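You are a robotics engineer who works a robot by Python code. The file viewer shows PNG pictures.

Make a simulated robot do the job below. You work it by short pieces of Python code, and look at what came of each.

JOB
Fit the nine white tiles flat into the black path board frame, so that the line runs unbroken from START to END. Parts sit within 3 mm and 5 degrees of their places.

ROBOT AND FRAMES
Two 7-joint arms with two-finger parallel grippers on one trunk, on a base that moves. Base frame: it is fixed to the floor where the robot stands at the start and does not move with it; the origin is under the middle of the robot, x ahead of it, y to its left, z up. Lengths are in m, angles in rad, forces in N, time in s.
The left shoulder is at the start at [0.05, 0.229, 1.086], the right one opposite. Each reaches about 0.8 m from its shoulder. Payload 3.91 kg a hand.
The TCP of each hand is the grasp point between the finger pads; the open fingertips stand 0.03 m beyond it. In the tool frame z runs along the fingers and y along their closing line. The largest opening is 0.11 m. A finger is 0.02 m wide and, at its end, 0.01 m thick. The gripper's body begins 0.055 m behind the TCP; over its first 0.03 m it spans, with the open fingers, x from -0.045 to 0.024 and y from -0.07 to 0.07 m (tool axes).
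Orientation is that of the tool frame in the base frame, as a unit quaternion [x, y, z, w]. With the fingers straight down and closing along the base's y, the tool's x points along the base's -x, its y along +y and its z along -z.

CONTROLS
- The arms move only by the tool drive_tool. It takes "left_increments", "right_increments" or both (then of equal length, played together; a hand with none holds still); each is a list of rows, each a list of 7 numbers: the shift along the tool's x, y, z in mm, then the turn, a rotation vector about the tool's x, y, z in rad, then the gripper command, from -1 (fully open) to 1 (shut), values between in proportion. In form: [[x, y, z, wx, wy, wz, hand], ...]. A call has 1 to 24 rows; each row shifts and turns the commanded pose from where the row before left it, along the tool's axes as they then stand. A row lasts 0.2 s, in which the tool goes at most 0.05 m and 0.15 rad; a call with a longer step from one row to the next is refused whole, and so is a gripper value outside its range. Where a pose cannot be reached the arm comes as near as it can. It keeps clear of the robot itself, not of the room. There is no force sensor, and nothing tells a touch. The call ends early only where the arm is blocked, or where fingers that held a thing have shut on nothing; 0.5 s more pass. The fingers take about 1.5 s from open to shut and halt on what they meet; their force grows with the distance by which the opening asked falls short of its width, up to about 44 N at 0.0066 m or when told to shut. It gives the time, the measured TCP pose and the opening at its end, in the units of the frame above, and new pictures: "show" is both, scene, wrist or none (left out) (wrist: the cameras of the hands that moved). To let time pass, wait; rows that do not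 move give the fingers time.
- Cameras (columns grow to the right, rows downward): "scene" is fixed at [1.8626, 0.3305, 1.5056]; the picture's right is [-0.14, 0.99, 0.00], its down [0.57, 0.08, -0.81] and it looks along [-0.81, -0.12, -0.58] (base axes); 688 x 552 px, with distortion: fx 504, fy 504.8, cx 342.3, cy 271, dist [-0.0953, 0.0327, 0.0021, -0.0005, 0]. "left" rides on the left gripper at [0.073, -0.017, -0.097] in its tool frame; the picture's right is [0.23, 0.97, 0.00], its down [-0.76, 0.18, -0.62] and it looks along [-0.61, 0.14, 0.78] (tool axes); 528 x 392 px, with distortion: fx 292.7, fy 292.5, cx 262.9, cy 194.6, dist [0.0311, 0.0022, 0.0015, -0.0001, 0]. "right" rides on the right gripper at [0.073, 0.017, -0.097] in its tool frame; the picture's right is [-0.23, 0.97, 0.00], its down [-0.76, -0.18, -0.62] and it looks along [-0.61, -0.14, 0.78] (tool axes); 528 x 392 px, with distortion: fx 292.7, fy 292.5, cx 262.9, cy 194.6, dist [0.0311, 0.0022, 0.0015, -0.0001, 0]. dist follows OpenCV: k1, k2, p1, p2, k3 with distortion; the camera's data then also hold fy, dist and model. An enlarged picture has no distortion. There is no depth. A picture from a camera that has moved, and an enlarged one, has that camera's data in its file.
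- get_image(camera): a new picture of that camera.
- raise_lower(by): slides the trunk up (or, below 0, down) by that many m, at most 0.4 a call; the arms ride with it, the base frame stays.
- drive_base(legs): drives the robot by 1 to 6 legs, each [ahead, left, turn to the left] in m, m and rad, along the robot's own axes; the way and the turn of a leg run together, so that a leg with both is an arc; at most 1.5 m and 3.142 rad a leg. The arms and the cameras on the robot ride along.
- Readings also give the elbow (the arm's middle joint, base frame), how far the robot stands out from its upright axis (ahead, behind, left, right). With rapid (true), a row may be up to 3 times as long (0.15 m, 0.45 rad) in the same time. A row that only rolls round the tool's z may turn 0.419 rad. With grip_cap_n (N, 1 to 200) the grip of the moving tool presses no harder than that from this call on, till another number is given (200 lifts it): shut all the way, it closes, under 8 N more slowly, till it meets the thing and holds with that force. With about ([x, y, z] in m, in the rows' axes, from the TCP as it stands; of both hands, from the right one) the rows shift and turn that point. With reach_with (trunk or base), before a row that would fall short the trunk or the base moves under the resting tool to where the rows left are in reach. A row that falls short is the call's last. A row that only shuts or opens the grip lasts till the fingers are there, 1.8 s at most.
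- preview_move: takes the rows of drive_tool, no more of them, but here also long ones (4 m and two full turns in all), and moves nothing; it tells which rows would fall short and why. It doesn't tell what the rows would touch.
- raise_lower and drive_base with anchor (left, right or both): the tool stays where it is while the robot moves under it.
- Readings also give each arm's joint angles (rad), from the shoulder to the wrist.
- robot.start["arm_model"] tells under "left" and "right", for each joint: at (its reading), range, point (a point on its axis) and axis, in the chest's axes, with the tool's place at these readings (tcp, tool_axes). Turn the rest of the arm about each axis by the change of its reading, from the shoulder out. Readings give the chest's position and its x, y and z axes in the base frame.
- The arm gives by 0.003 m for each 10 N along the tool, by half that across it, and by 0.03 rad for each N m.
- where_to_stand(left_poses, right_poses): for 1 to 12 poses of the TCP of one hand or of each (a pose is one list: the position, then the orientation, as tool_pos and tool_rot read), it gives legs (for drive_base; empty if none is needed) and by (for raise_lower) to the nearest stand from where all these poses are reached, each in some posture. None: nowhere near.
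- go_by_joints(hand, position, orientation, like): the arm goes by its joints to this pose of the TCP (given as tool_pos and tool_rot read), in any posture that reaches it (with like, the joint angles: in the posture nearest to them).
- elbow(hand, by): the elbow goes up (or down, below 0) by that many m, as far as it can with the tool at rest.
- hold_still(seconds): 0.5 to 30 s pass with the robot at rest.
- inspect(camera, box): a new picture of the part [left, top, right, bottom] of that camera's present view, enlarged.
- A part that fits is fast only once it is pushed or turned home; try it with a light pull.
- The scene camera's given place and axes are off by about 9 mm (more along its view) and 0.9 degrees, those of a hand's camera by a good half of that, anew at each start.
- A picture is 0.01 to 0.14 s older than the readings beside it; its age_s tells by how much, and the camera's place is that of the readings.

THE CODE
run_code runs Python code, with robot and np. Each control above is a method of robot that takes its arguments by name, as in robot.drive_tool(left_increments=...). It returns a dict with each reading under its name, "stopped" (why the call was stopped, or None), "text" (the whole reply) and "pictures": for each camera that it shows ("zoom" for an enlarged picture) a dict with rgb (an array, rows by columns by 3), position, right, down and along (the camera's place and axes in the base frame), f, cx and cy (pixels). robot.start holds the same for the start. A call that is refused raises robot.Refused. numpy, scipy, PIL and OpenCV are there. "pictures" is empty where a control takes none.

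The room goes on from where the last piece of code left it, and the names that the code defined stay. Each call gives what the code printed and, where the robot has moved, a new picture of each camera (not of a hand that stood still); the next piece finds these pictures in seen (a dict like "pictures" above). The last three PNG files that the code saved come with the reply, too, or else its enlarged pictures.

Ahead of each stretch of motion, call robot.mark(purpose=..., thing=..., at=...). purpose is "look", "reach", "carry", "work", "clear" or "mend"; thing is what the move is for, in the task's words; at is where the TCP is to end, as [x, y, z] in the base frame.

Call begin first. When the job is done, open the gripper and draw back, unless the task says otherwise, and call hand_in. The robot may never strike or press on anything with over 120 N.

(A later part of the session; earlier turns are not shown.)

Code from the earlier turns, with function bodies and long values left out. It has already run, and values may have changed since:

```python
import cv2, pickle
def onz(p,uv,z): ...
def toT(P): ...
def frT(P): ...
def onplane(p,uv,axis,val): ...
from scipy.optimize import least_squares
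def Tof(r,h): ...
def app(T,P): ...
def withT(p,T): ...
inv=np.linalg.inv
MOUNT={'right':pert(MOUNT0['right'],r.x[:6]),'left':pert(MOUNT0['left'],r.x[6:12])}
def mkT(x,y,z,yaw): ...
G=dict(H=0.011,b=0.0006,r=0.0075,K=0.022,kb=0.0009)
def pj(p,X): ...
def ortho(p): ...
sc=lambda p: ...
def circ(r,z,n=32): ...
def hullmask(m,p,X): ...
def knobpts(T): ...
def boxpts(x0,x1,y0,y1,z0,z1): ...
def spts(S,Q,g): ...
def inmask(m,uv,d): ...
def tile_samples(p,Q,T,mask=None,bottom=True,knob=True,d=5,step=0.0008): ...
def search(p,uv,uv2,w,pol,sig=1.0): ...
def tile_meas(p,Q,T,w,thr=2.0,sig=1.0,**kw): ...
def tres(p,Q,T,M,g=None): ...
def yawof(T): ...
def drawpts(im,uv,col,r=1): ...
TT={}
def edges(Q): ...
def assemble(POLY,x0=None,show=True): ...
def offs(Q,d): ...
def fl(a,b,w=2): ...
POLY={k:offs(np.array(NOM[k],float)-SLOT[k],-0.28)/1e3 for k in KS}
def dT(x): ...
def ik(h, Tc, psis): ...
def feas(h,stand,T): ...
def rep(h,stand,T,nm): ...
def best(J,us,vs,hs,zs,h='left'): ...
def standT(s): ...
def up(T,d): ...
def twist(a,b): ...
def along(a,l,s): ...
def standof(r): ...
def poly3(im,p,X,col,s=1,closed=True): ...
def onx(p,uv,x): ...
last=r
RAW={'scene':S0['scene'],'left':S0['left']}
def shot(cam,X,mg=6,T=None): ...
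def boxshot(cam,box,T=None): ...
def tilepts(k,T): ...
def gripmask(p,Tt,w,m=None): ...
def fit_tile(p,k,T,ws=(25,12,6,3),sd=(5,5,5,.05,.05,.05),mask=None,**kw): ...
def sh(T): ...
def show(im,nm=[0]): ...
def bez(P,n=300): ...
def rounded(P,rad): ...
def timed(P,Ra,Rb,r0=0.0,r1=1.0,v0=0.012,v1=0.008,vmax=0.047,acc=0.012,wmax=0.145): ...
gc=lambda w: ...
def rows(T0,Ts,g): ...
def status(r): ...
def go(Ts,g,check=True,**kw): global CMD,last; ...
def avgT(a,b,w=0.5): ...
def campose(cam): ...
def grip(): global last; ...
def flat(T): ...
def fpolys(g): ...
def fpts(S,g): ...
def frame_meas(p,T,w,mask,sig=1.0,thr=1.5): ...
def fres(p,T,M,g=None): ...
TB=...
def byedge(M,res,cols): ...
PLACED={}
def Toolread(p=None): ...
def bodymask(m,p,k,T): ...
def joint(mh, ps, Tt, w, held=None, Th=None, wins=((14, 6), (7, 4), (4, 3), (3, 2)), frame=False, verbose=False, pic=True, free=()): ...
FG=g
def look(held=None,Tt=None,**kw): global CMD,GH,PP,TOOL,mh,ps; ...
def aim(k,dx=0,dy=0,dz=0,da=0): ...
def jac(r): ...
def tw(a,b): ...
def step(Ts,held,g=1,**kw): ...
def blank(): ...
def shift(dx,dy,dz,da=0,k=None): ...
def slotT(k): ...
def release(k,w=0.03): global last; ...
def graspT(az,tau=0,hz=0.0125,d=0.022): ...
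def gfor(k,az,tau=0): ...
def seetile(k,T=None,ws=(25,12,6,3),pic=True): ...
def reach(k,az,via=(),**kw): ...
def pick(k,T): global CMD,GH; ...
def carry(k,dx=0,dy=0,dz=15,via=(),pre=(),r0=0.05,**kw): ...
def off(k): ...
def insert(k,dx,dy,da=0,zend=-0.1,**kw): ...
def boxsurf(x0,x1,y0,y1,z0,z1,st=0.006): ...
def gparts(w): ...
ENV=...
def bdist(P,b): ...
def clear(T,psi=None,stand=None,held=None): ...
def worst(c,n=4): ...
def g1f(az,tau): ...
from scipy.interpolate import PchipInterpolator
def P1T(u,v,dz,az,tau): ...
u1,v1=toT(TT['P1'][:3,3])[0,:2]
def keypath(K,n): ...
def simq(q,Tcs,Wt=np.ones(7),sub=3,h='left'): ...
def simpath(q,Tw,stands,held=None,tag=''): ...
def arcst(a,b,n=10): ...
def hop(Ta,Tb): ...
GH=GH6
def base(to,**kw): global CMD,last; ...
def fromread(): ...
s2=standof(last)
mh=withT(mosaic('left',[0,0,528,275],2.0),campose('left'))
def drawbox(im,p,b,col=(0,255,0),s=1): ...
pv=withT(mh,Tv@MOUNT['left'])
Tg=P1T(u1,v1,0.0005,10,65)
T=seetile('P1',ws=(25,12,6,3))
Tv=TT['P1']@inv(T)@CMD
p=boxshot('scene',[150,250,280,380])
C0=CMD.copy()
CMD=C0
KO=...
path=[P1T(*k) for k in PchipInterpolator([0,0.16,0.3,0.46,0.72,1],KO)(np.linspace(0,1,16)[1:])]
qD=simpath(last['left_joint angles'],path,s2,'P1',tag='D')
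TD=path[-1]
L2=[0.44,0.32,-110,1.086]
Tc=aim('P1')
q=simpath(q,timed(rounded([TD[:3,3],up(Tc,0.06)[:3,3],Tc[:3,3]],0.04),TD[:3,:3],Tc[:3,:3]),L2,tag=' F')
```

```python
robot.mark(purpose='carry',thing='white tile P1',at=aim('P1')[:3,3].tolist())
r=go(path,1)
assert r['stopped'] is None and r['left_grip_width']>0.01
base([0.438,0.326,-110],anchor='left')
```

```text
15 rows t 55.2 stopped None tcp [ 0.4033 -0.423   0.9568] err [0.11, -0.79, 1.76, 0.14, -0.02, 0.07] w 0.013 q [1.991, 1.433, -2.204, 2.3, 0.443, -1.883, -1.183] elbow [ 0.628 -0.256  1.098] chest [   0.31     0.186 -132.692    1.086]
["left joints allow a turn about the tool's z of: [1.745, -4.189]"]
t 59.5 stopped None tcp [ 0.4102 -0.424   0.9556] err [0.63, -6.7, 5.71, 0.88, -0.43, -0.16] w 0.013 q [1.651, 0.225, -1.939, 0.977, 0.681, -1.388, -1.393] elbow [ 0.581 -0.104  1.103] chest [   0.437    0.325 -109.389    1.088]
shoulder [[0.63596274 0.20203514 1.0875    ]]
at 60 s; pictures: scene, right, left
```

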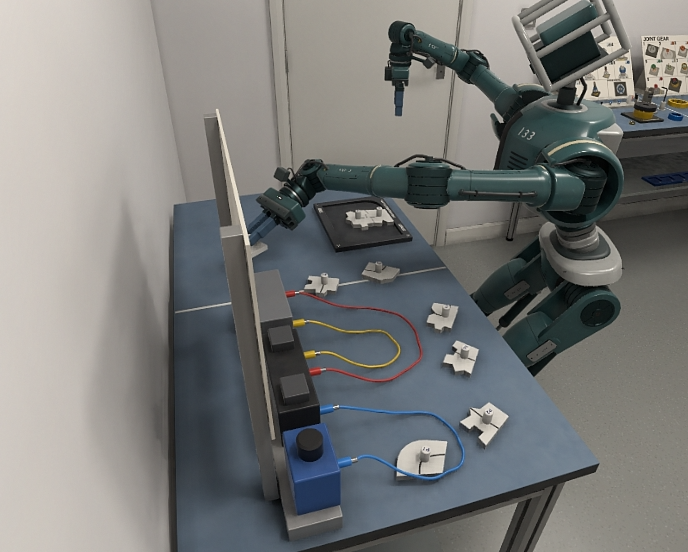

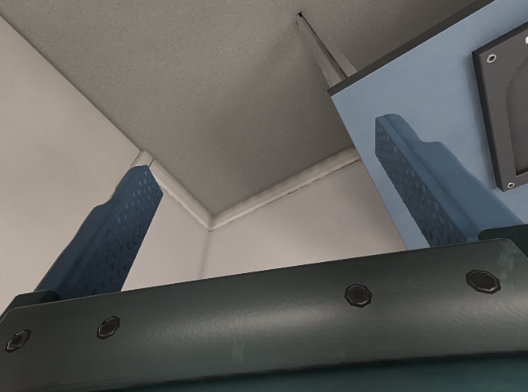

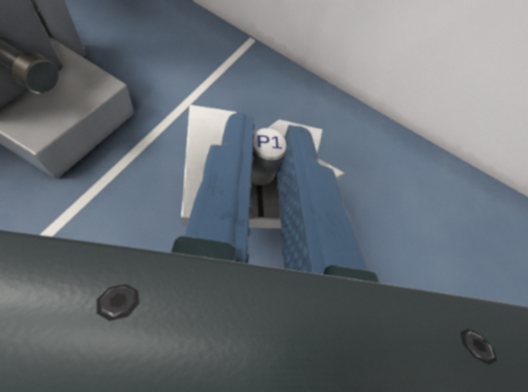

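```python
CMD=fromread()
print('shaft',onplane(withT(RAW['left'],campose('left')),[(39,76)],1,-0.43))
ENV['shaft']=(0.53,0.58,-0.445,-0.415,0.89,0.95);ENV['boxes']=(0.565,1.035,-0.46,-0.395,0.85,0.99)
def soft(Ts):
    T=Ts[-1];return Ts[:-1]+[up(T,0.002),T,T]
Tg=aim('P1',0,0,19);a,b=CMD[:3,3],Tg[:3,3]
path=soft(timed(rounded([a,aim('P1',0,0,62)[:3,3],b],0.04),CMD[:3,:3],Tg[:3,:3],0,0.88,v1=0.005))
simpath(last['left_joint angles'],path,standof(last),'P1')
go(path,1)
look('P1',fromread(),wins=((22,10),(12,6),(7,4),(4,3),(3,2)))
```

```text
shaft [[ 0.53808058 -0.43        0.91667307]]
 q [ 1.71  0.07 -2.02  2.22  0.62 -1.99 -0.79] marg j6 0.02 step 0.20 err 0 elbz 1.11 chest 0.23 box-table:46 rail-table:64 tile-shaft:69
14 rows t 62.4 stopped None tcp [ 0.3336 -0.0551  0.91  ] err [-3.9, 0.08, -1.3, 0.19, -0.13, 0.15] w 0.013 q [1.888, -0.035, -2.138, 2.222, 0.791, -1.854, -0.606] elbow [ 0.512 -0.07   1.174] chest [   0.437    0.326 -109.389    1.086]
["left joints allow a turn about the tool's z of: [1.92, -3.84]"]
  fit: hF:885/0.18 hP5:191/0.12 hP6:114/0.04 hP1:101/0.08 sP5:206/0.13 sP6:41/0.06 sP1:200/0.21
  tool-cmd [-1.79, 0.45, -2.22, 0.21, -0.01, 0.01] read-tool [-2.11, -0.37, 0.93, -0.02, -0.12, 0.14]
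   P5 off [0.49, 0.41, 0.09, 0.0, -0.0, 0.02] 
   P6 off [0.33, 0.18, 0.0, -0.0, 0.0, -0.19] 
   P1 off [-0.21, -3.02, 18.39, 0.16, 0.28, 0.43] (held)
  in hand [-25.0, -0.01, 33.58, 94.55, 81.75, 60.52]
at 62 s; pictures: scene, left, v21.png
```

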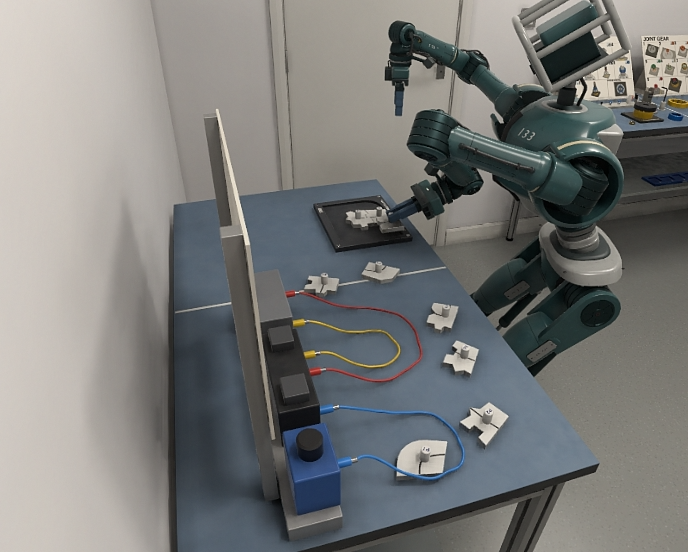

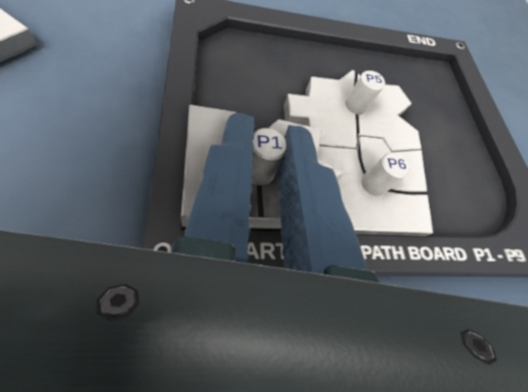

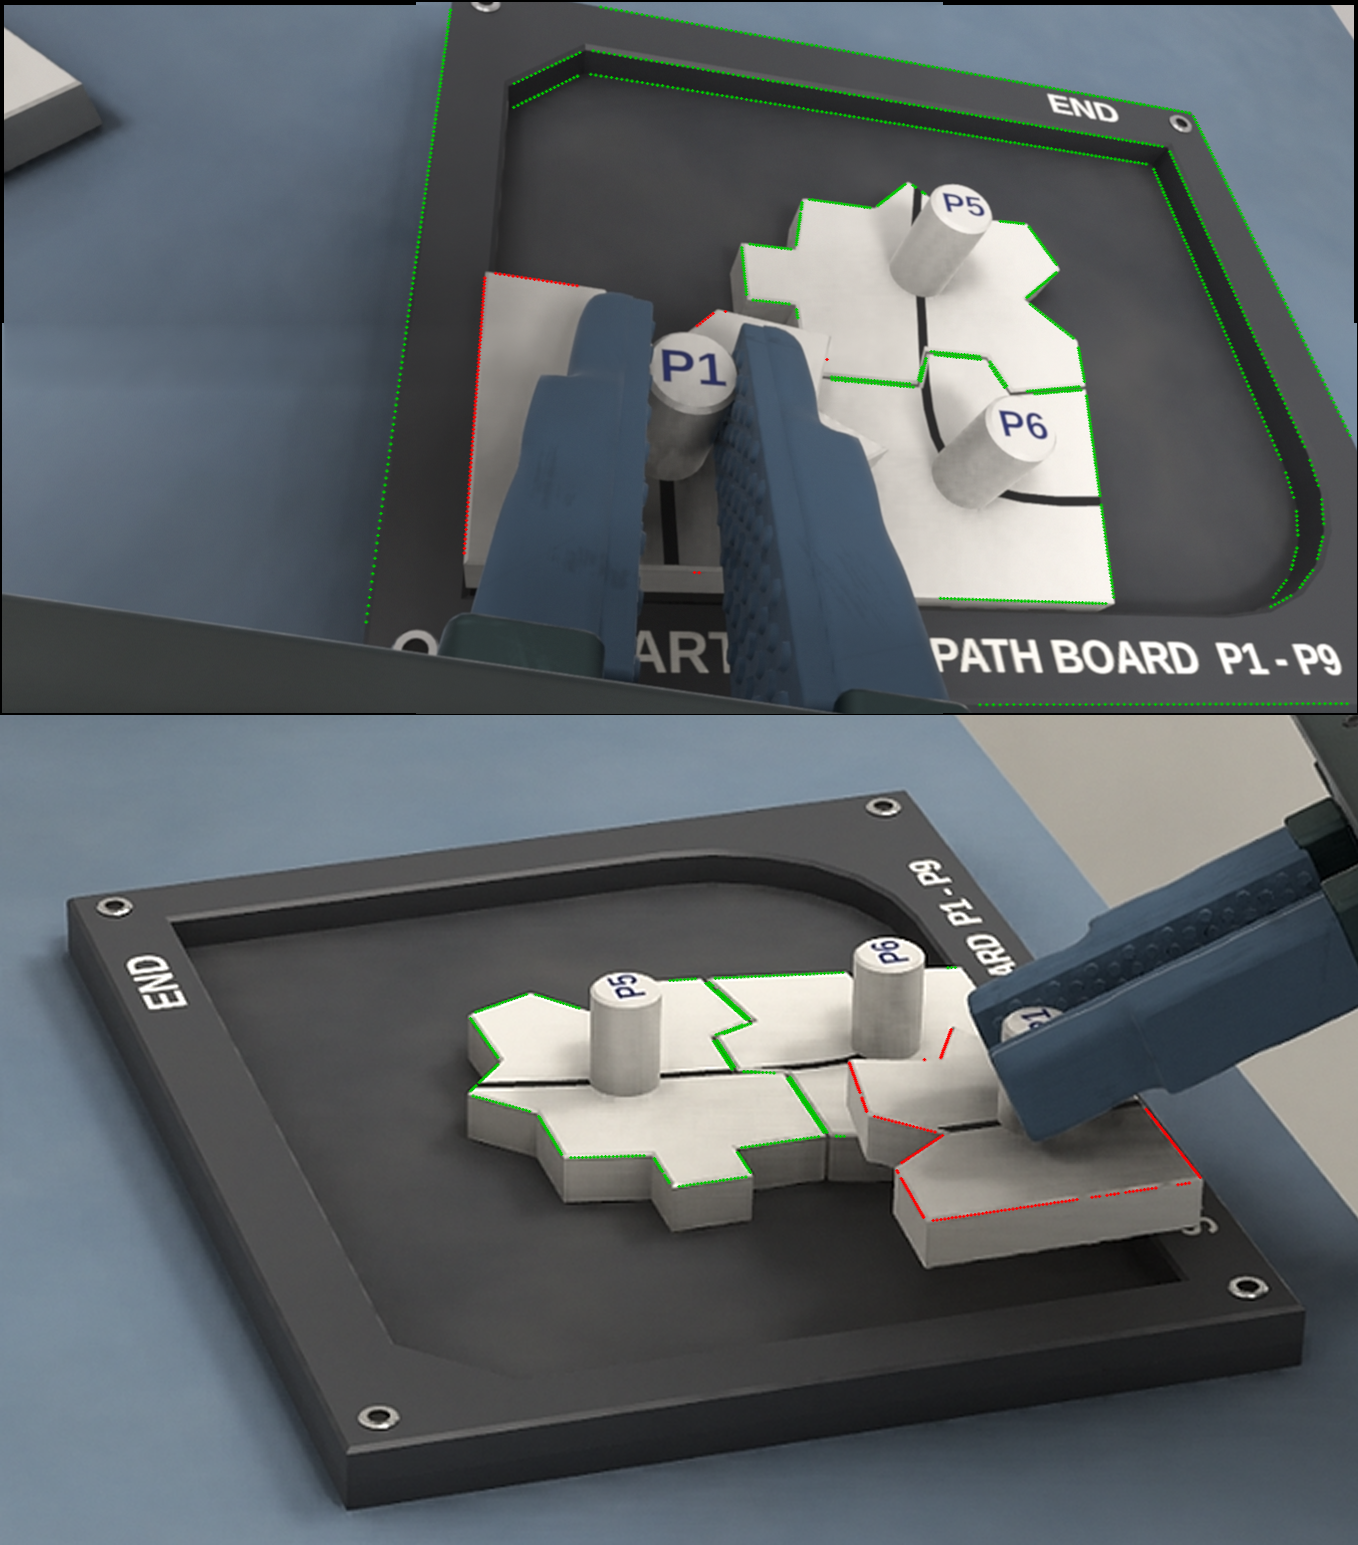

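```python
def reflat():
    for k in PLACED:PLACED[k]=mkT(PLACED[k][0,3],PLACED[k][1,3],slotT(k)[2,3],yawof(PLACED[k]))
reflat()
def lineup(k,dx,dy,da=0,z=12.0):
    o=off(k);reflat();step([shift(dx-o[0],dy-o[1],(z-o[2])*f,da-o[5]) for f in(0.7,1)],k,pic=False);blank()
lineup('P1',0.15,0.15)
```

```text
2 rows t 63.2 stopped None tcp [ 0.3343 -0.0607  0.9057] err [0.71, -1.66, 2.05, -0.06, -0.1, 0.18] w 0.013 q [1.88, -0.031, -2.161, 2.215, 0.764, -1.838, -0.606] elbow [ 0.513 -0.069  1.169] chest [   0.437    0.326 -109.389    1.086]
["left joints allow a turn about the tool's z of: [1.92, -3.84]"]
  fit: hF:790/0.20 hP5:196/0.16 hP6:119/0.04 hP1:107/0.05 sP5:207/0.09 sP6:48/0.11 sP1:199/0.12
  tool-cmd [0.0, -0.09, 0.07, -0.03, 0.04, 0.07] read-tool [0.7, -1.57, 1.98, -0.03, -0.14, 0.11]
   P5 off [0.6, 0.34, 0.0, 0.0, -0.0, 0.0] 
   P6 off [0.32, -0.06, -0.0, 0.0, 0.0, -0.22] 
   P1 off [0.07, 0.36, 12.04, -0.04, 0.27, -0.05] (held)
  in hand [-24.92, -0.01, 33.66, 94.38, 81.53, 60.62]
  dq read [ -8.   4. -23.  -7. -27.  16.   0.] act [-10.2   0.8 -21.9  -7.8 -24.9  13.9   0.9] err [ 0.3 -0.1 -0.9  0.4 -0.9  0.2 -0.4] wrist err [-0.18  0.04 -0.14]
at 63 s; pictures: scene, left, v22.png
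```

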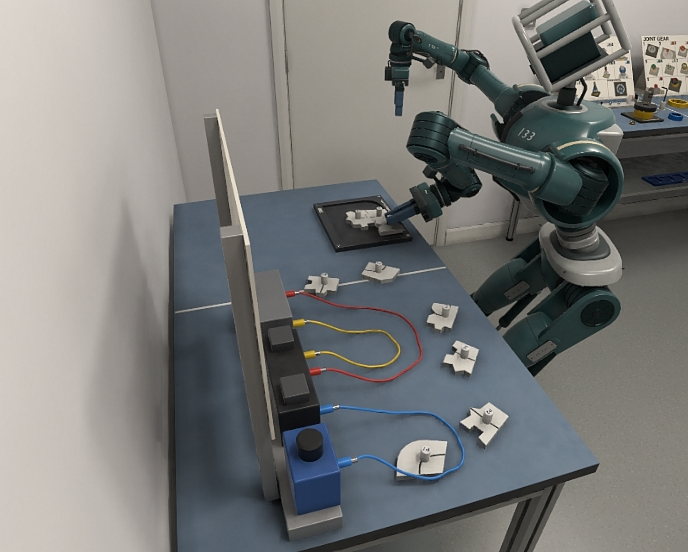

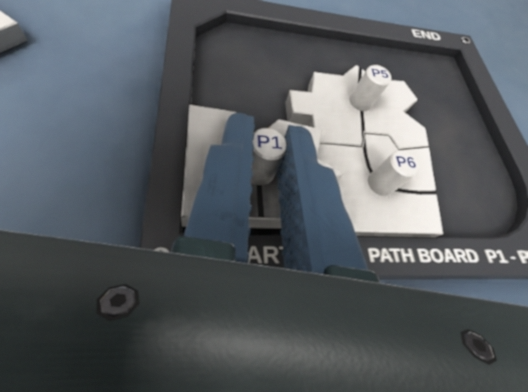

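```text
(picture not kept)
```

```python
insert('P1',0.1,0.05)
```

```text
5 rows t 64.5 stopped None tcp [ 0.3341 -0.0593  0.8932] err [-0.07, -1.2, 1.17, 0.08, 0.02, 0.01] w 0.013 q [1.852, -0.047, -2.189, 2.199, 0.742, -1.838, -0.586] elbow [ 0.509 -0.072  1.159] chest [   0.437    0.326 -109.389    1.086]
["left joints allow a turn about the tool's z of: [1.745, -3.84]"]
  fit: hF:685/0.20 hP5:210/0.09 hP6:128/0.04 hP1:107/0.07 sP5:206/0.11 sP6:70/0.12 sP1:194/0.13
  tool-cmd [0.48, -0.14, 0.46, -0.08, 0.03, -0.07] read-tool [-0.54, -1.06, 0.7, 0.16, -0.01, 0.08]
   P5 off [0.46, 0.38, 0.09, 0.0, -0.0, 0.01] 
   P6 off [0.3, 0.2, 0.0, -0.0, 0.0, -0.24] 
   P1 off [0.11, 0.55, 0.28, 0.02, 0.17, 0.02] (held)
  in hand [-24.86, -0.02, 33.48, 94.47, 81.52, 60.63]
  dq read [-28. -16. -28. -16. -22.   0.  20.] act [-26.5 -13.8 -28.3 -16.5 -23.1   2.   19. ] err [ 1.2  2.1 -0.9  0.6 -2.5  2.1  0. ] wrist err [-0.33  0.64  0.17]
at 65 s; pictures: scene, left, v23.png
```

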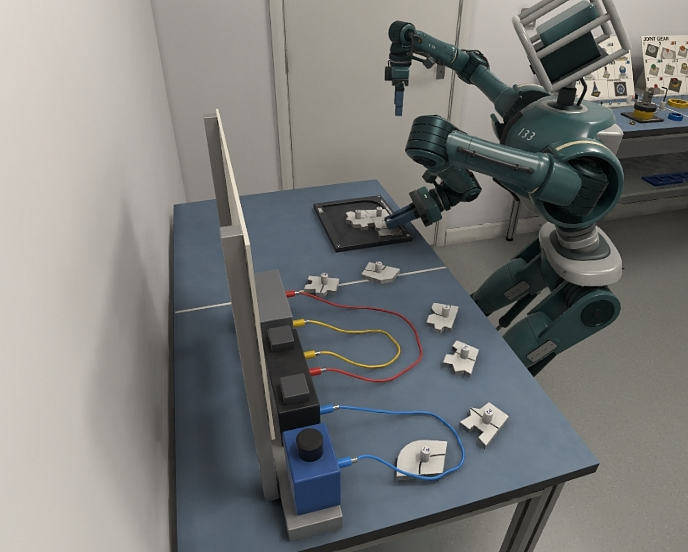

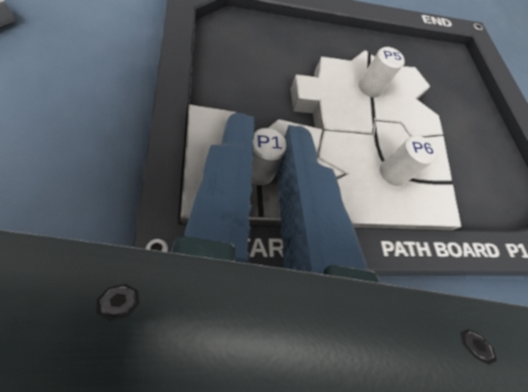

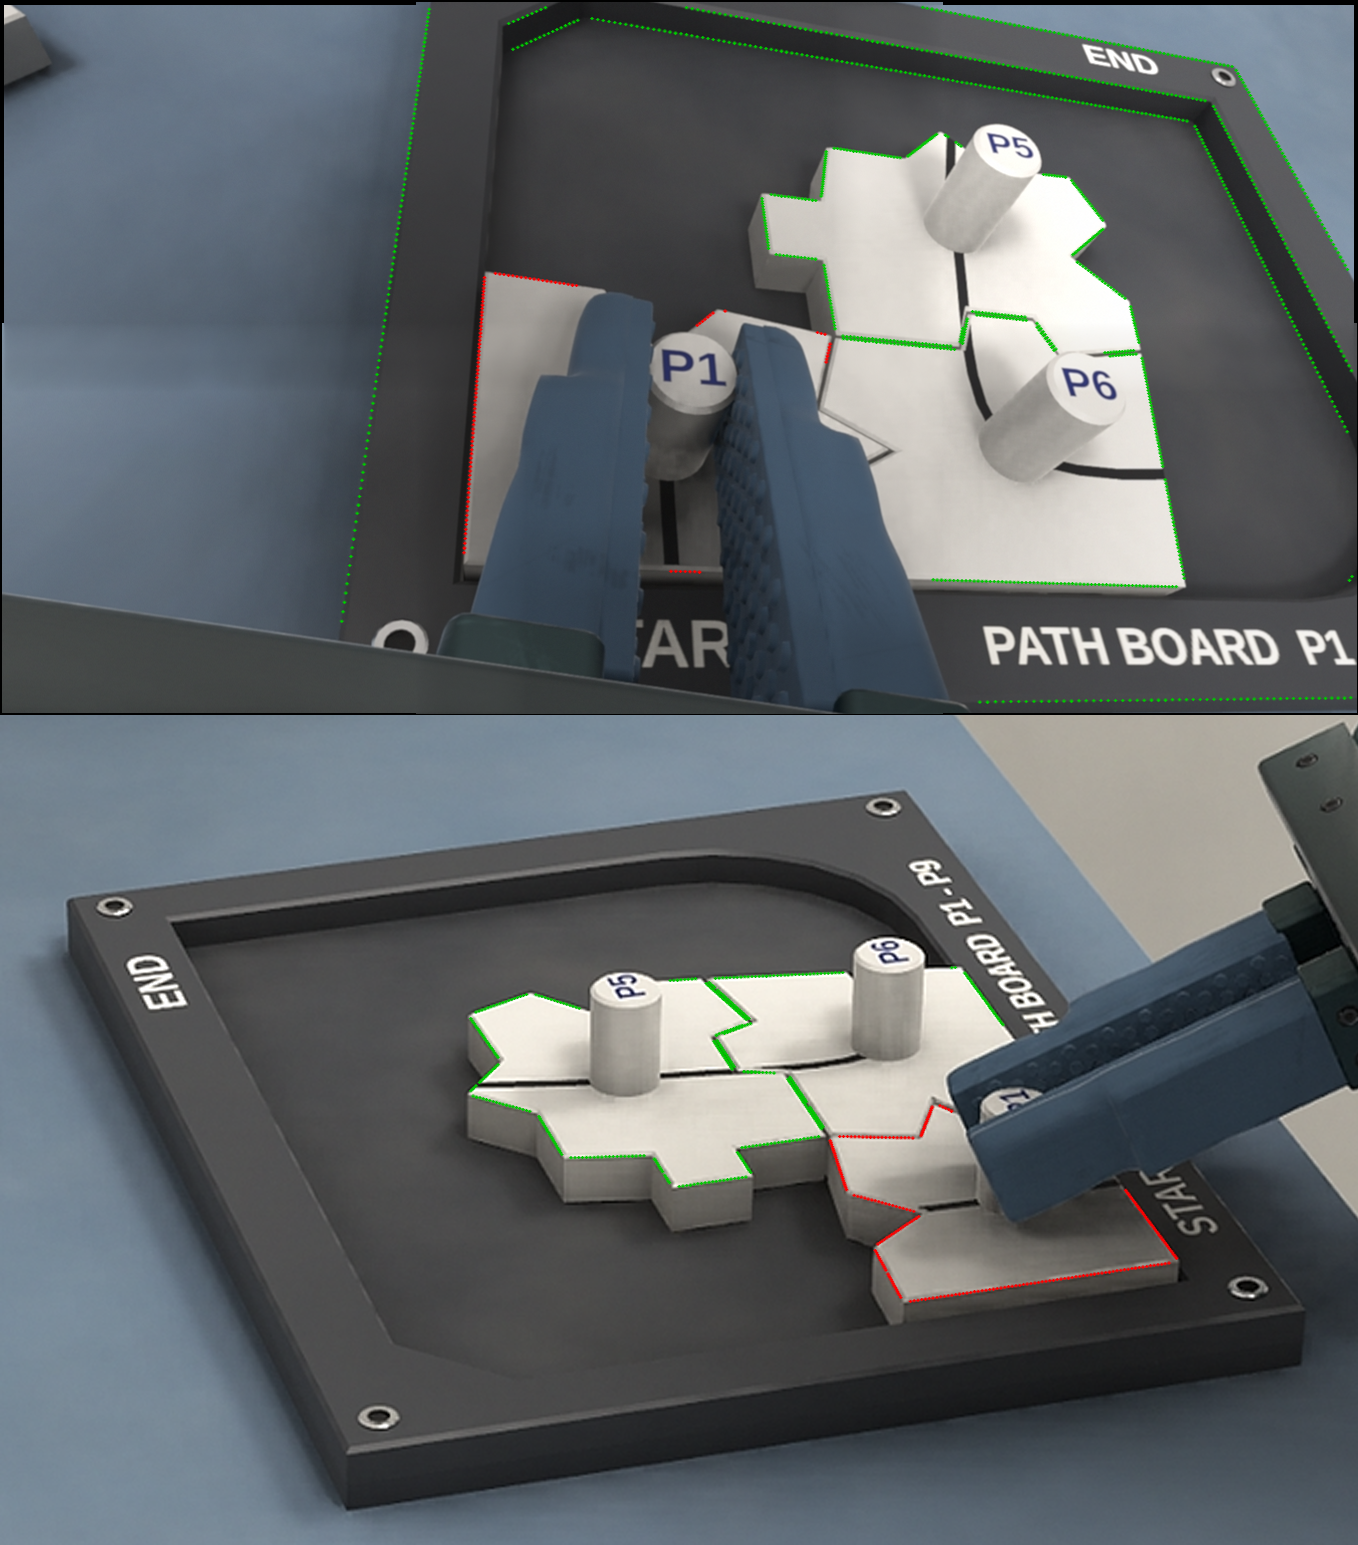

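```python
reflat();GP=gparts(0.032)
def reachpath(k,az,via=(),r1=0.92):
    Tg=TT[k]@gfor(k,az);a,b=CMD[:3,3],Tg[:3,3];hz=0.96
    return timed(rounded([a,np.r_[a[:2],hz]]+[frT([u,v,hz])[0] for u,v in via]+[np.r_[b[:2],hz],b],[0.036]+[0.15]*len(via)+[0.04]),CMD[:3,:3],Tg[:3,:3],0.04,r1,v1=0.005)
def reach(k,path):
    robot.mark(purpose='reach',thing='white tile '+k,at=path[-1][:3,3].tolist());go(path,gc(0.032))
path=reachpath('P8',-25,[(0.58,-0.17)],0.8);print(len(path))
q=simpath(last['left_joint angles'],path,standof(last))
simpath(q,hop(path[-1],slotT('P8')@gfor('P8',-25)),standof(last))
pv=robot.preview_move(left_increments=rows(CMD,path,gc(.032)));print(pv['text'])
assert 'every row' in pv['text']
release('P1',0.03);reach('P8',path);T=seetile('P8',ws=(40,25,12,6,3))
```

```text
18
 q [ 2.11  1.87 -1.99  2.07  1.48 -1.73 -1.45] marg j6 0.13 step 0.17 err 0 elbz 1.04 chest 0.23 box-table:45 rail-table:63 body-table:72
 q [ 1.75 -0.16 -1.9   0.92  1.94 -1.4   0.23] marg j6 0.15 step 0.23 err 0 elbz 1.04 chest 0.38 rail-table:107 box-table:107 body-table:130
every row is in reach
t 65.3 stopped None tcp [ 0.3341 -0.0592  0.8931] err [-0.68, -1.09, 0.66, 0.16, -0.01, 0.08] w 0.03 q [1.852, -0.047, -2.189, 2.199, 0.742, -1.838, -0.586] elbow [ 0.505 -0.068  1.159] chest [   0.437    0.326 -109.389    1.086]
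["left joints allow a turn about the tool's z of: [1.745, -3.84]"]
18 rows t 69.3 stopped None tcp [ 0.8001 -0.1061  0.8951] err [1.34, 2.37, 0.85, -0.0, -0.23, 0.4] w 0.0329 q [2.161, 1.874, -2.039, 2.054, 1.471, -1.737, -1.463] elbow [0.941 0.157 1.037] chest [   0.436    0.325 -109.389    1.087]
["left joints allow a turn about the tool's z of: [1.396, -4.363]"]
  P8 res 0.29 table [801.33, -100.58, 850.11, -0.16, -0.19, 129.97] in tool [0.09, -3.13, 45.84, 38.98, -175.63, -0.27]
at 69 s; pictures: scene, left, v24.png
```

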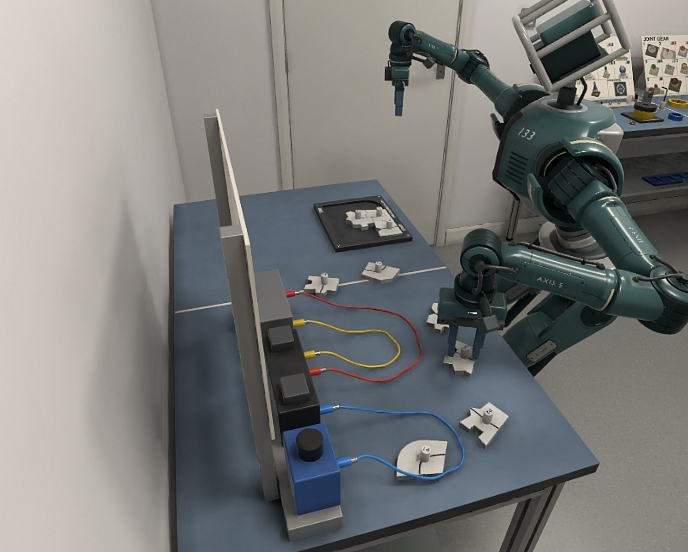

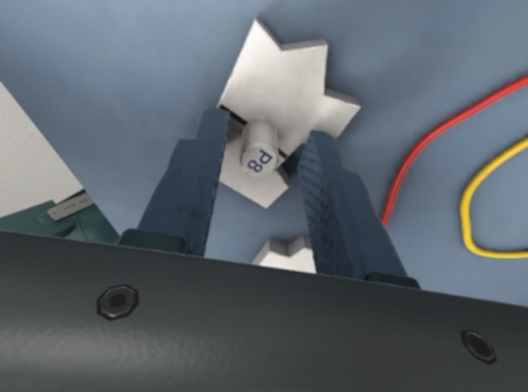

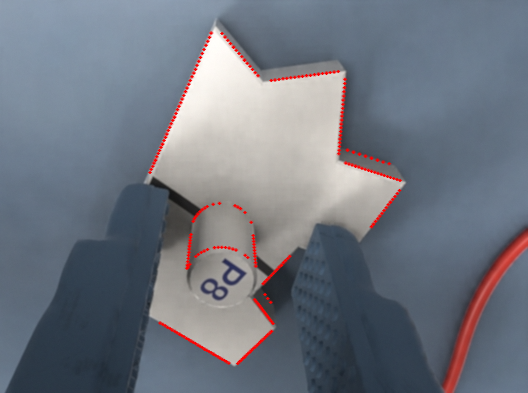

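```python
def pick(k,T):
    global GH
    Gh=inv(CMD)@T;grip();Gh[1,3]=0
    assert 0.011<last['left_grip_width']<0.016
    T=seetile(k,CMD@Gh,ws=(20,12,6,3),pic=False);GH=inv(CMD)@T
def carry(k,dx=0,dy=0,dz=16,pre=(),r0=0.05):
    Tg=aim(k,dx,dy,dz);robot.mark(purpose='carry',thing='white tile '+k,at=aim(k)[:3,3].tolist())
    a,b=CMD[:3,3],Tg[:3,3];hz=aim(k,0,0,62)[2,3];a1=pre[-1] if len(pre) else a
    path=soft(timed(rounded([a]+list(pre)+[np.r_[a1[:2],hz],np.r_[b[:2],hz],b],[0.008]*len(pre)+[0.035,0.035]),CMD[:3,:3],Tg[:3,:3],r0,0.92,v1=0.006))
    simpath(last['left_joint angles'],path,standof(last),k);go(path,1)
    reflat();look(k,avgT(CMD,fromread()),wins=((18,8),(10,5),(6,4),(4,3),(3,2)))
pick('P8',T);carry('P8',0.3,0.2)
```

```text
t 70.1 stopped None tcp [ 0.8002 -0.1061  0.895 ] err [1.44, 2.36, 0.95, 0.11, -0.12, -0.06] w 0.0133 q [2.159, 1.874, -2.039, 2.054, 1.471, -1.737, -1.454] elbow [0.941 0.157 1.037] chest [   0.436    0.325 -109.389    1.087]
["left joints allow a turn about the tool's z of: [1.396, -4.363]"]
  P8 res 0.52 table [800.49, -103.02, 851.0, -1.02, -1.43, 129.47] in tool [0.36, -0.57, 44.95, 39.63, -175.01, -2.03]
 q [ 1.8  -0.15 -1.92  0.95  1.96 -1.39  0.25] marg j6 0.11 step 0.22 err 0 elbz 1.04 chest 0.38 rail-table:119 box-table:119 body-table:142
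20 rows t 74.4 stopped None tcp [ 0.1885 -0.1391  0.9169] err [1.55, 2.24, 1.22, -0.06, 0.15, -0.22] w 0.0133 q [1.789, -0.147, -1.897, 0.955, 1.934, -1.407, 0.253] elbow [ 0.474 -0.058  1.146] chest [   0.438    0.325 -109.389    1.086]
["left joints allow a turn about the tool's z of: [3.142, -2.967]"]
  fit: hF:369/0.23 hP5:58/0.18 hP6:2/0.38 hP8:134/0.16 sP5:202/0.16 sP6:109/0.09 sP1:227/0.11 sP8:186/0.23
  tool-cmd [-0.15, 1.05, -0.44, -0.08, 0.32, -0.3] read-tool [1.69, 1.2, 1.67, 0.01, -0.17, 0.08]
   P5 off [0.62, 0.41, -0.0, 0.0, -0.0, 0.06] 
   P6 off [0.4, 0.07, -0.0, 0.0, 0.0, -0.24] 
   P1 off [0.14, 0.49, -0.0, 0.0, 0.0, -0.02] 
   P8 off [-1.15, 1.21, 15.58, 2.59, 0.22, 0.59] (held)
  in hand [1.14, -0.15, 45.83, -39.28, 175.51, -2.0]
at 74 s; pictures: scene, left, v25.png
```

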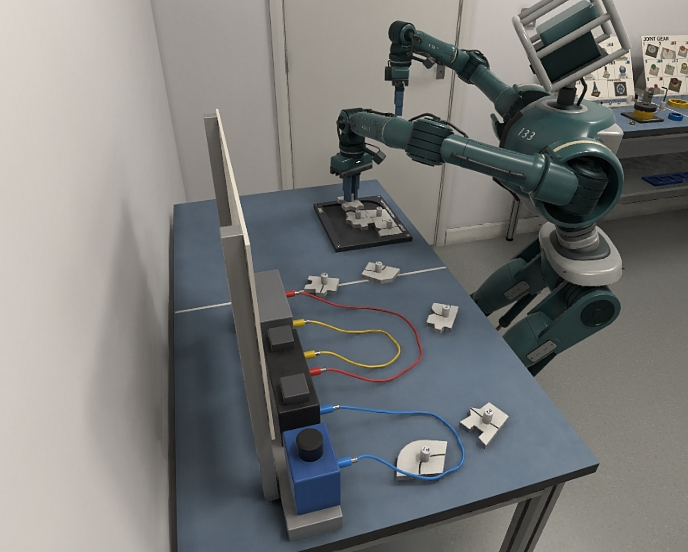

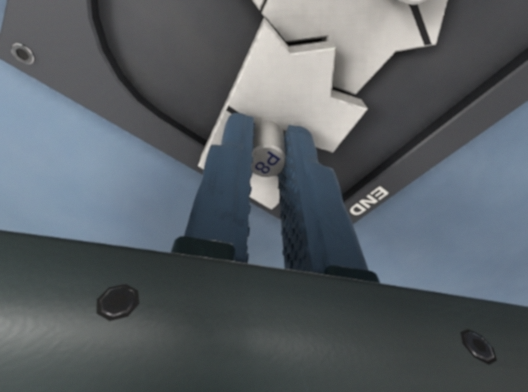

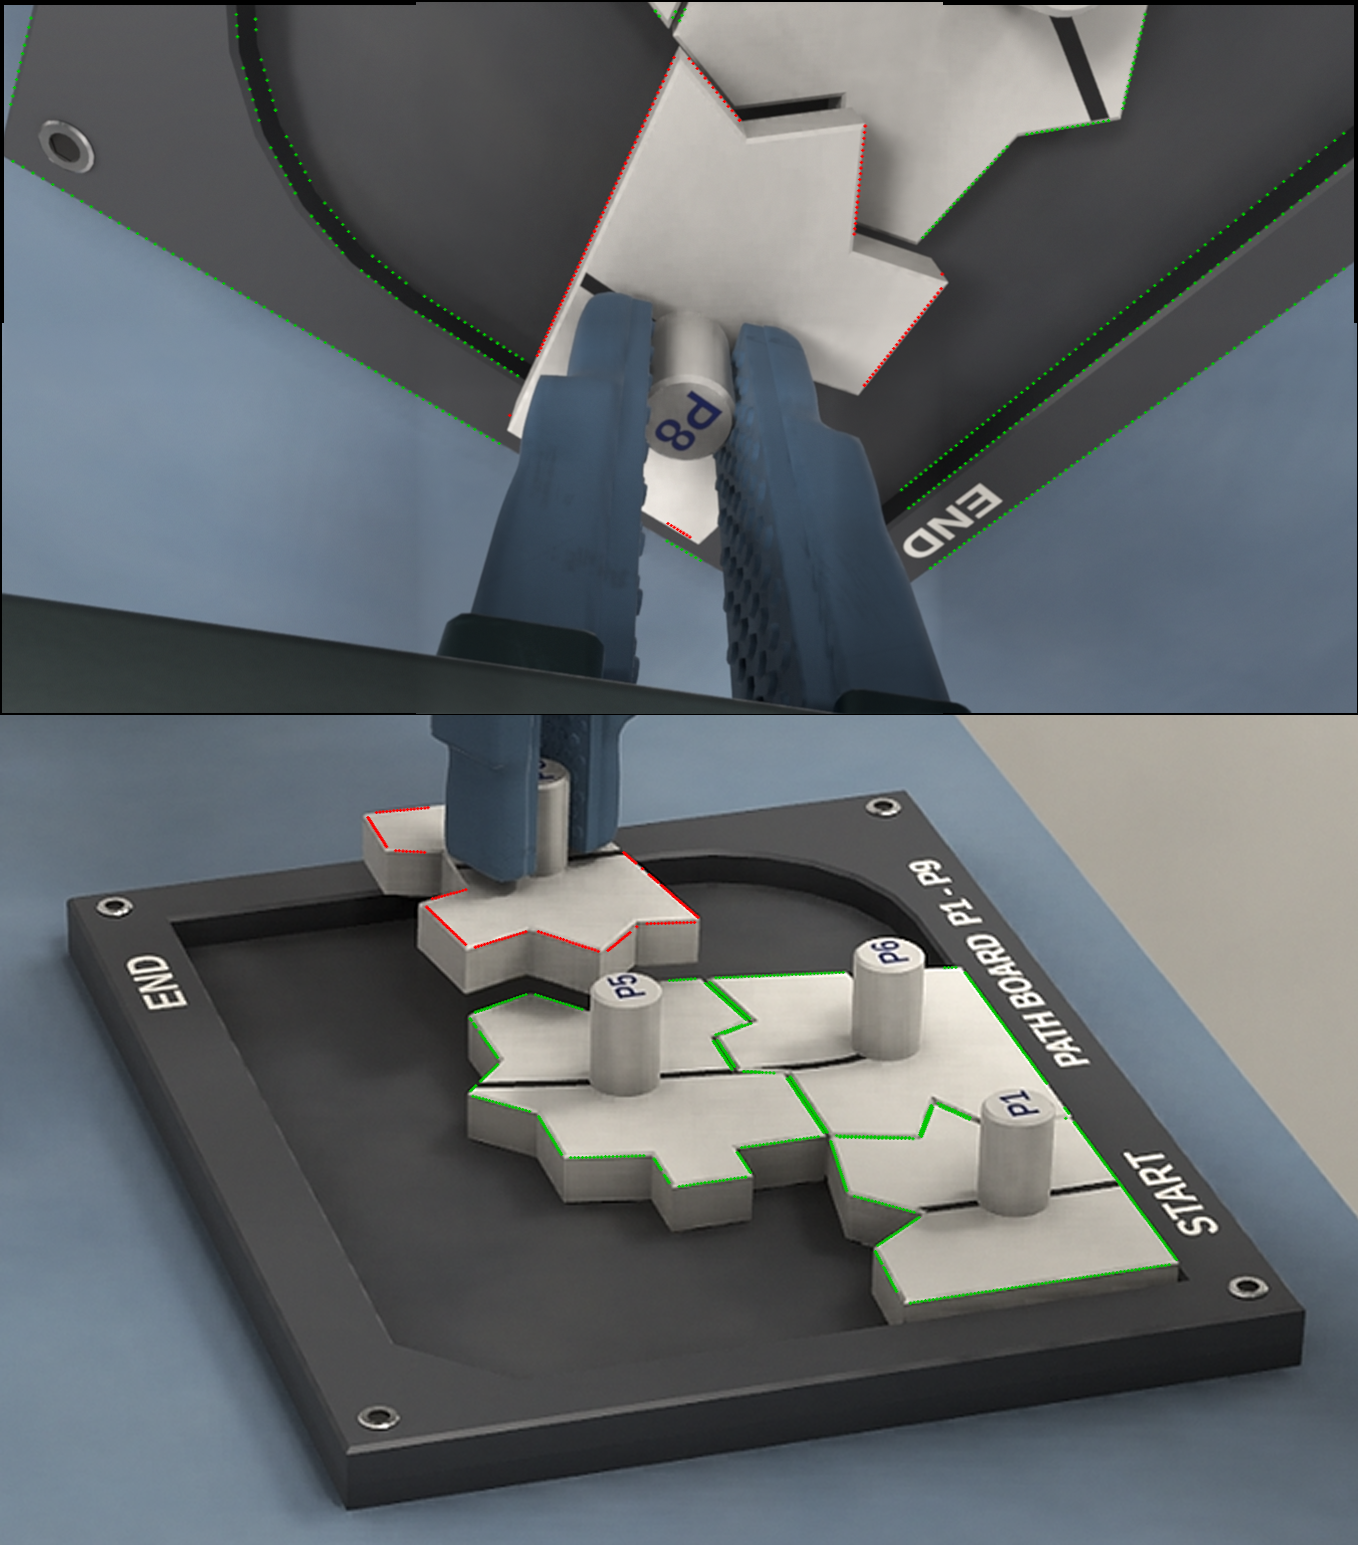

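```python
import inspect as _i
def rob(r,s,hard):
    z=(r/s)**2;return np.sign(r)*s*np.sqrt(np.log1p(z) if hard else 2*(np.sqrt(1+z)-1))
def tile_meas(p,Q,T,w,thr=2.0,sig=1.0,mask=None,bottom=True,knob=True,sil=False):
    # sil: the tile stands free, so a side that faces the camera shows two edges
    S=tile_samples(p,Q,T,d=min(w,8)+2,mask=mask,bottom=bottom or sil,knob=knob)
    if not len(S):return S,np.zeros((0,2)),np.zeros((0,2))
    P=lambda S:pj(p,app(T,spts(S,Q,G)))
    S2=S.copy();S2[:,2]+=0.01;uv,uv2=P(S),P(S2)
    m,nr,g=search(p,uv,uv2,w,np.where(S[:,0]<3,-1,0),sig)
    ok=g>np.where(S[:,0]<3,thr,1.0)
    if sil:
        a=S.copy();a[:,0]=0;b=S.copy();b[:,0]=2;hh=((P(b)-P(a))*nr).sum(1)
        amb=(S[:,0]<2)&(hh>0)&(hh<2*w+1);ok&=~amb
    return S[ok],m[ok],nr[ok]
def fit_tile(p,k,T,ws=(25,12,6,3),sd=(5,5,3,.006,.006,.03),mask=None,**kw):
    T0=T.copy();x=np.zeros(6);Q=POLY[k];sca=np.array([1e-3]*3+[0.02]*3);sd=np.array(sd)*[1e-3,1e-3,1e-3,1,1,1]
    for w in ws:
        M=tile_meas(p,Q,T,w,mask=mask,sig=1.3,knob=w<7,sil=True,thr=1.5)
        r=least_squares(lambda x:np.r_[rob(tres(p,Q,T0@dT(x*sca),M)/2,0.3 if w<7 else 1,w<7),x*sca/sd],x);x=r.x;T=T0@dT(x*sca)
    return T,M,np.median(abs(tres(p,Q,T,M)))
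def joint(mh,ps,Tt,w,held=None,Th=None,wins=((10,5),(6,4),(4,3),(3,2)),pic=True,free=()):
    Tt0=Tt.copy();ks=list(PLACED);P0={k:PLACED[k].copy() for k in ks};GH0=None if held is None else inv(Tt)@Th
    s6=np.array([1e-3]*3+[0.01]*3)
    sd=np.r_[[3,3,3,.5,.5,.5],np.array([1,.5,1,.5,.5,1])*(held is not None),np.ravel([[1,1,3,5,5,2] if k in free else [.5,.5,0,0,0,1] for k in ks])];act=sd>0;x=np.zeros(act.sum())
    def un(y):
        x=np.zeros(len(sd));x[act]=y
        Tt=Tt0@dT(x[:6]*s6);P={k:P0[k]@dT(x[12+6*i:18+6*i]*s6) for i,k in enumerate(ks)}
        if held:P[held]=Tt@GH0@dT(x[6:12]*s6)
        return Tt,P,[withT(mh,Tt@MOUNT['left']),ps]
    for wi,ww in enumerate(wins):
        Tt,P,cams=un(x);obs=[];fine=ww[0]<=4
        for ci,p in enumerate(cams):
            base=gripmask(p,Tt,w,(p['rgb'].max(2)==0).astype(np.uint8)*255);sig=1.2 if ci==0 else 0.8
            def kmask(ex):
                m=base.copy()
                for j in P:
                    if j!=ex and ((knobpts(P[j])-p['position'])@p['along']).min()>0.01:hullmask(m,p,knobpts(P[j]))
                if held and ex!=held:bodymask(m,p,held,P[held])
                return m
            mf=kmask(None)
            for k in ks:bodymask(mf,p,k,P[k])
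            if ci==0:
                M=frame_meas(p,TB,ww[ci],mf,sig)
                if len(M[0]):obs.append((ci,'F',M,1.0))
            for k in P:
                if ((tilepts(k,P[k])-p['position'])@p['along']).min()<0.01:continue
                M=tile_meas(p,POLY[k],P[k],min(ww[ci],6) if (k==held and ci==0) else (min(ww[ci],3) if (k!=held and ci==1) else ww[ci]),thr=2.5,sig=sig,mask=kmask(k),bottom=False,knob=fine,sil=(k==held and P[k][2,3]>slotT(k)[2,3]+0.008))
                if not len(M[0]):continue
                X=app(P[k],spts(M[0],POLY[k],G));ok=M[0][:,0]<3
                for j in P:
                    if j!=k:
                        c=(POLY[j]*1e3).astype(np.float32);L=app(inv(P[j]),X)*1e3
                        ok&=np.array([z>15 or cv2.pointPolygonTest(c,(float(a),float(b)),True)<-2.5 for a,b,z in L],bool)
                if ok.sum():obs.append((ci,k,tuple(a[ok] for a in M),1.0))
                if (~ok).sum():obs.append((ci,k,tuple(a[~ok] for a in M),0.35))
        def parts(x):
            Tt,P,cams=un(x);return [fres(cams[c],TB,M) if k=='F' else tres(cams[c],POLY[k],P[k],M) for c,k,M,wt in obs]
        x=least_squares(lambda x:np.concatenate([rob(a,0.5,fine)*o[3] for a,o in zip(parts(x),obs)]+[x/sd[act]*0.5]),x,max_nfev=25).x
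    Tt,P,cams=un(x);res=parts(x)
    print('  fit:',' '.join(f"{'hs'[c]}{k}:{len(a)}/{np.median(abs(a)):.2f}" for (c,k,M,wt),a in zip(obs,res) if wt==1))
    print('  tool-cmd',sh(inv(CMD)@Tt),'read-tool',sh(inv(Tt)@Tof(last,'left')))
    for k in P:print('  ',k,'off',sh(inv(slotT(k))@P[k]),'(held)' if k==held else '')
    if pic:
        ims=[cams[0]['rgb'].copy(),cv2.resize(ps['rgb'],None,fx=2,fy=2,interpolation=cv2.INTER_CUBIC)]
        for c,k,M,wt in obs:
            uv=pj(cams[c],app(TB,fpts(M[0],FG)) if k=='F' else app(P[k],spts(M[0],POLY[k],G)));drawpts(ims[c],(uv+.5)*(c+1)-.5,(255,0,0) if k==held else (0,200,0))
        W=min(a.shape[1] for a in ims);show(np.vstack([ims[0][:720,:W],ims[1][150:960,:W]]))
    return Tt,P,FG
GH=dT(np.r_[0.09e-3,0,45.84e-3,np.radians([38.98,-175.63,-0.27])])
p=shot('left',tilepts('P8',CMD@GH),12);T,M,e=fit_tile(p,'P8',CMD@GH,mask=gripmask(p,CMD,.0133),ws=(16,10,6,3));GH=inv(CMD)@T;print(e,sh(GH))
reflat();look('P8')
```

```text
0.12226879282286565 [-0.02, -0.04, 45.83, 39.03, -175.66, -0.21]
  fit: hF:369/0.25 hP5:56/0.15 hP6:2/1.41 hP8:114/0.09 sP5:162/0.14 sP6:109/0.06 sP1:227/0.11 sP8:231/0.13
  tool-cmd [0.14, -0.27, -0.0, -0.12, -0.11, -0.0] read-tool [1.56, 1.46, 1.67, 0.13, -0.07, 0.09]
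   P5 off [0.63, 0.32, 0.0, 0.0, 0.0, -0.06] 
   P6 off [0.31, 0.08, 0.0, 0.0, 0.0, -0.26] 
   P1 off [0.14, 0.49, 0.0, 0.0, 0.0, -0.01] 
   P8 off [-0.14, 1.64, 15.54, 1.29, -0.05, 0.62] (held)
  in hand [-0.01, -0.03, 45.88, -39.26, 175.64, 0.3]
at 74 s; pictures: v26.png
```

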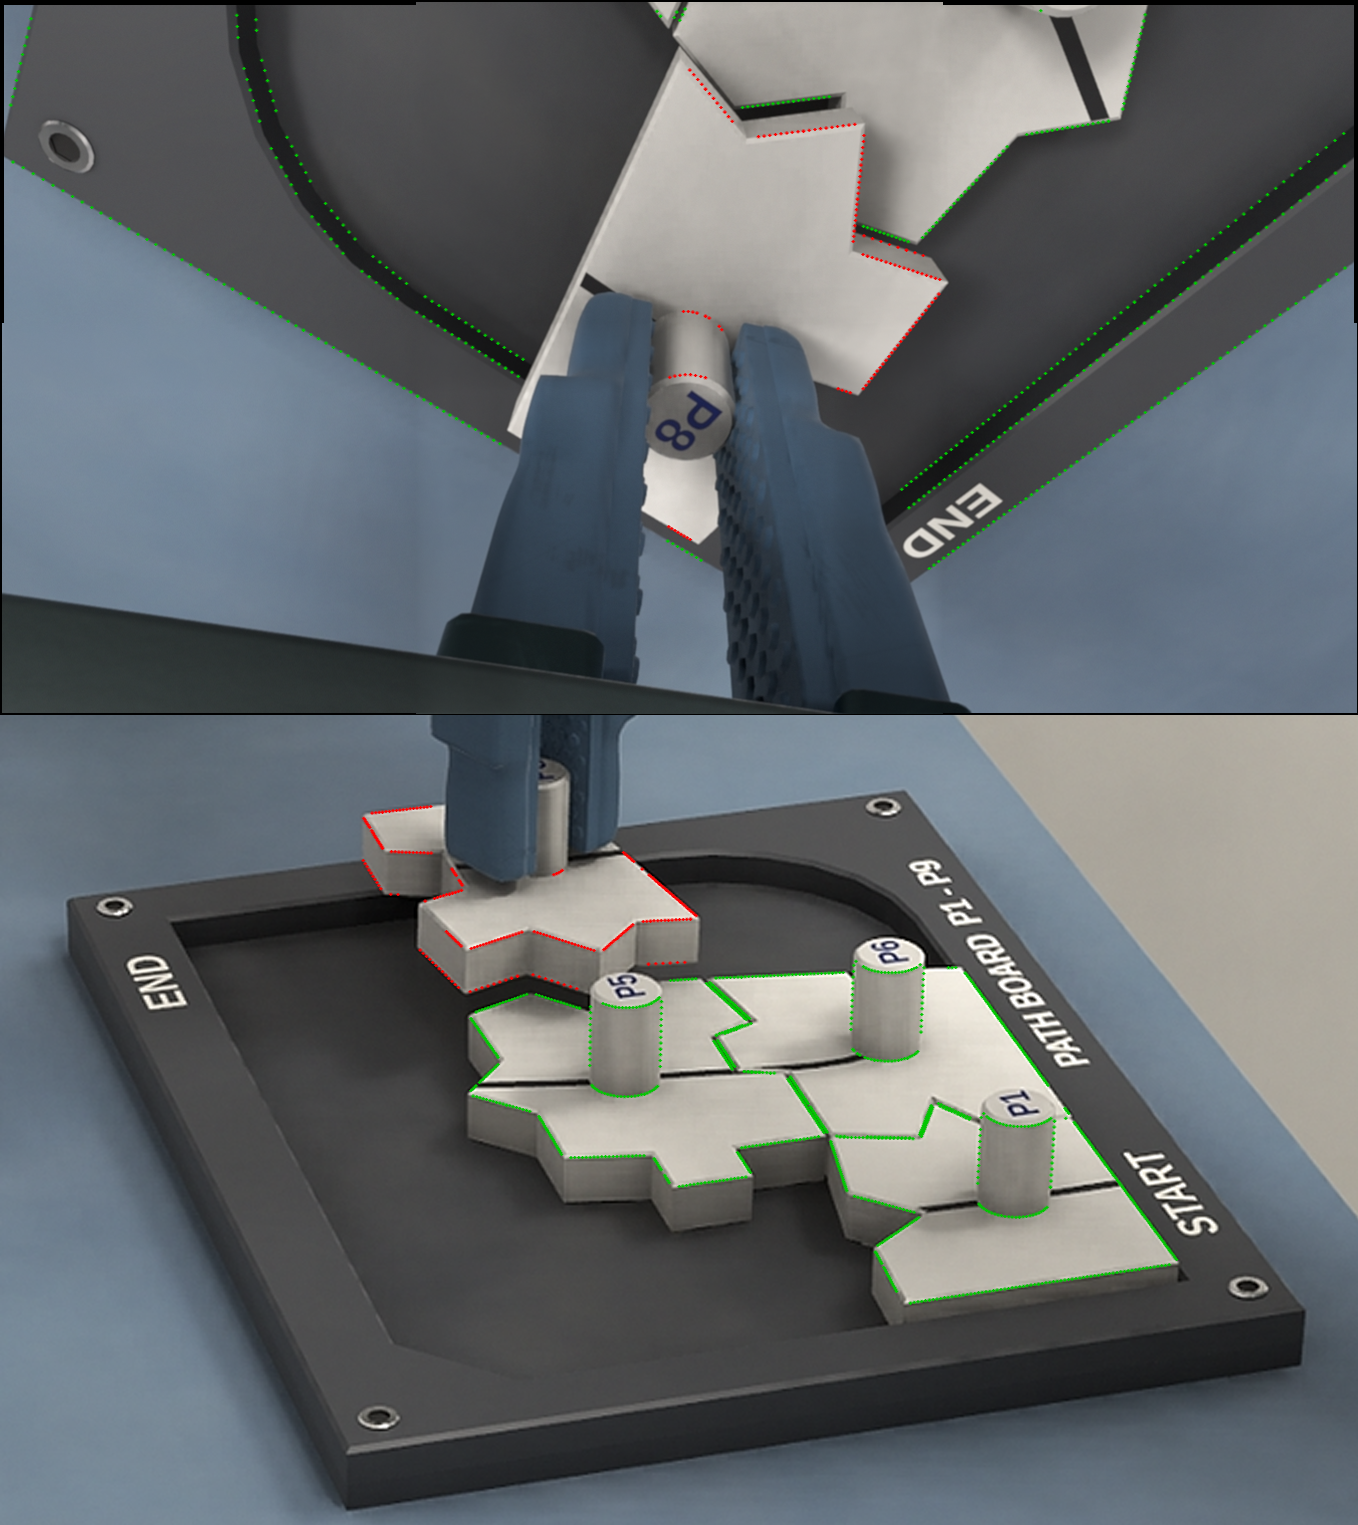

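```python
step([aim('P8',0.3,0.2,13),aim('P8',0.3,0.2,12)],'P8',pic=False)
o=off('P8')
if abs(o[:2]).max()<1.5 and abs(o[3:]).max()<0.6: insert('P8',0.3,0.2)
else: blank()
```

```text
2 rows t 75.0 stopped None tcp [ 0.1866 -0.1373  0.9134] err [0.84, -0.42, 1.63, 0.33, -0.56, 0.49] w 0.0133 q [1.775, -0.147, -1.888, 0.941, 1.941, -1.41, 0.225] elbow [ 0.473 -0.058  1.14 ] chest [   0.438    0.325 -109.389    1.086]
["left joints allow a turn about the tool's z of: [3.142, -2.967]"]
  fit: hF:365/0.24 hP5:57/0.14 hP6:4/0.50 hP8:104/0.08 sP5:163/0.14 sP6:109/0.10 sP1:225/0.10 sP8:227/0.15
  tool-cmd [-0.05, -0.4, -0.65, -0.02, -0.3, 0.38] read-tool [0.9, -0.03, 2.27, 0.35, -0.26, 0.11]
   P5 off [0.62, 0.32, 0.0, 0.0, 0.0, -0.05] 
   P6 off [0.41, 0.09, 0.0, 0.0, 0.0, -0.31] 
   P1 off [0.14, 0.49, 0.0, 0.0, 0.0, -0.01] 
   P8 off [0.75, 0.01, 12.6, 0.22, -0.3, -0.37] (held)
  in hand [-0.04, -0.01, 45.93, -39.24, 175.59, 0.21]
  dq read [-14.   0.   9. -14.   7.  -3. -28.] act [-13.4  -1.1   8.  -14.5   6.2  -4.7 -29.2] err [ 2.2  3.6  1.3  8.4 -2.1  5.3 -1.9] wrist err [-0.66 -0.83  0.64]
5 rows t 76.2 stopped None tcp [ 0.1861 -0.1394  0.9003] err [-0.74, 1.3, 2.69, 0.15, -0.09, 0.07] w 0.0133 q [1.752, -0.148, -1.897, 0.939, 1.925, -1.395, 0.234] elbow [ 0.478 -0.057  1.134] chest [   0.438    0.325 -109.389    1.087]
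["left joints allow a turn about the tool's z of: [3.142, -2.967]"]
  fit: hF:331/0.20 hP5:58/0.15 hP6:5/0.02 hP8:99/0.13 sP5:142/0.19 sP6:108/0.04 sP1:222/0.10 sP8:132/0.13
  tool-cmd [-0.39, 0.91, -0.34, 0.18, -0.04, 0.06] read-tool [-0.35, 0.4, 3.03, -0.03, -0.05, 0.01]
   P5 off [0.62, 0.47, 0.0, 0.0, 0.0, 0.12] 
   P6 off [0.28, 0.09, 0.0, 0.0, 0.0, -0.19] 
   P1 off [0.14, 0.5, 0.0, 0.0, 0.0, -0.02] 
   P8 off [0.22, 0.67, 0.0, 1.45, 0.37, -0.01] (held)
  in hand [0.25, -0.32, 46.17, 39.1, -175.29, 2.17]
  dq read [-23.  -1.  -9.  -2. -16.  15.   9.] act [-24.1   1.4  -5.7  -1.8 -14.2  17.4   3.9] err [-1.2  0.7  1.7 -4.7  1.6 -0.9 -6. ] wrist err [-0.42  1.47  0.35]
at 76 s; pictures: scene, left, v27.png
```

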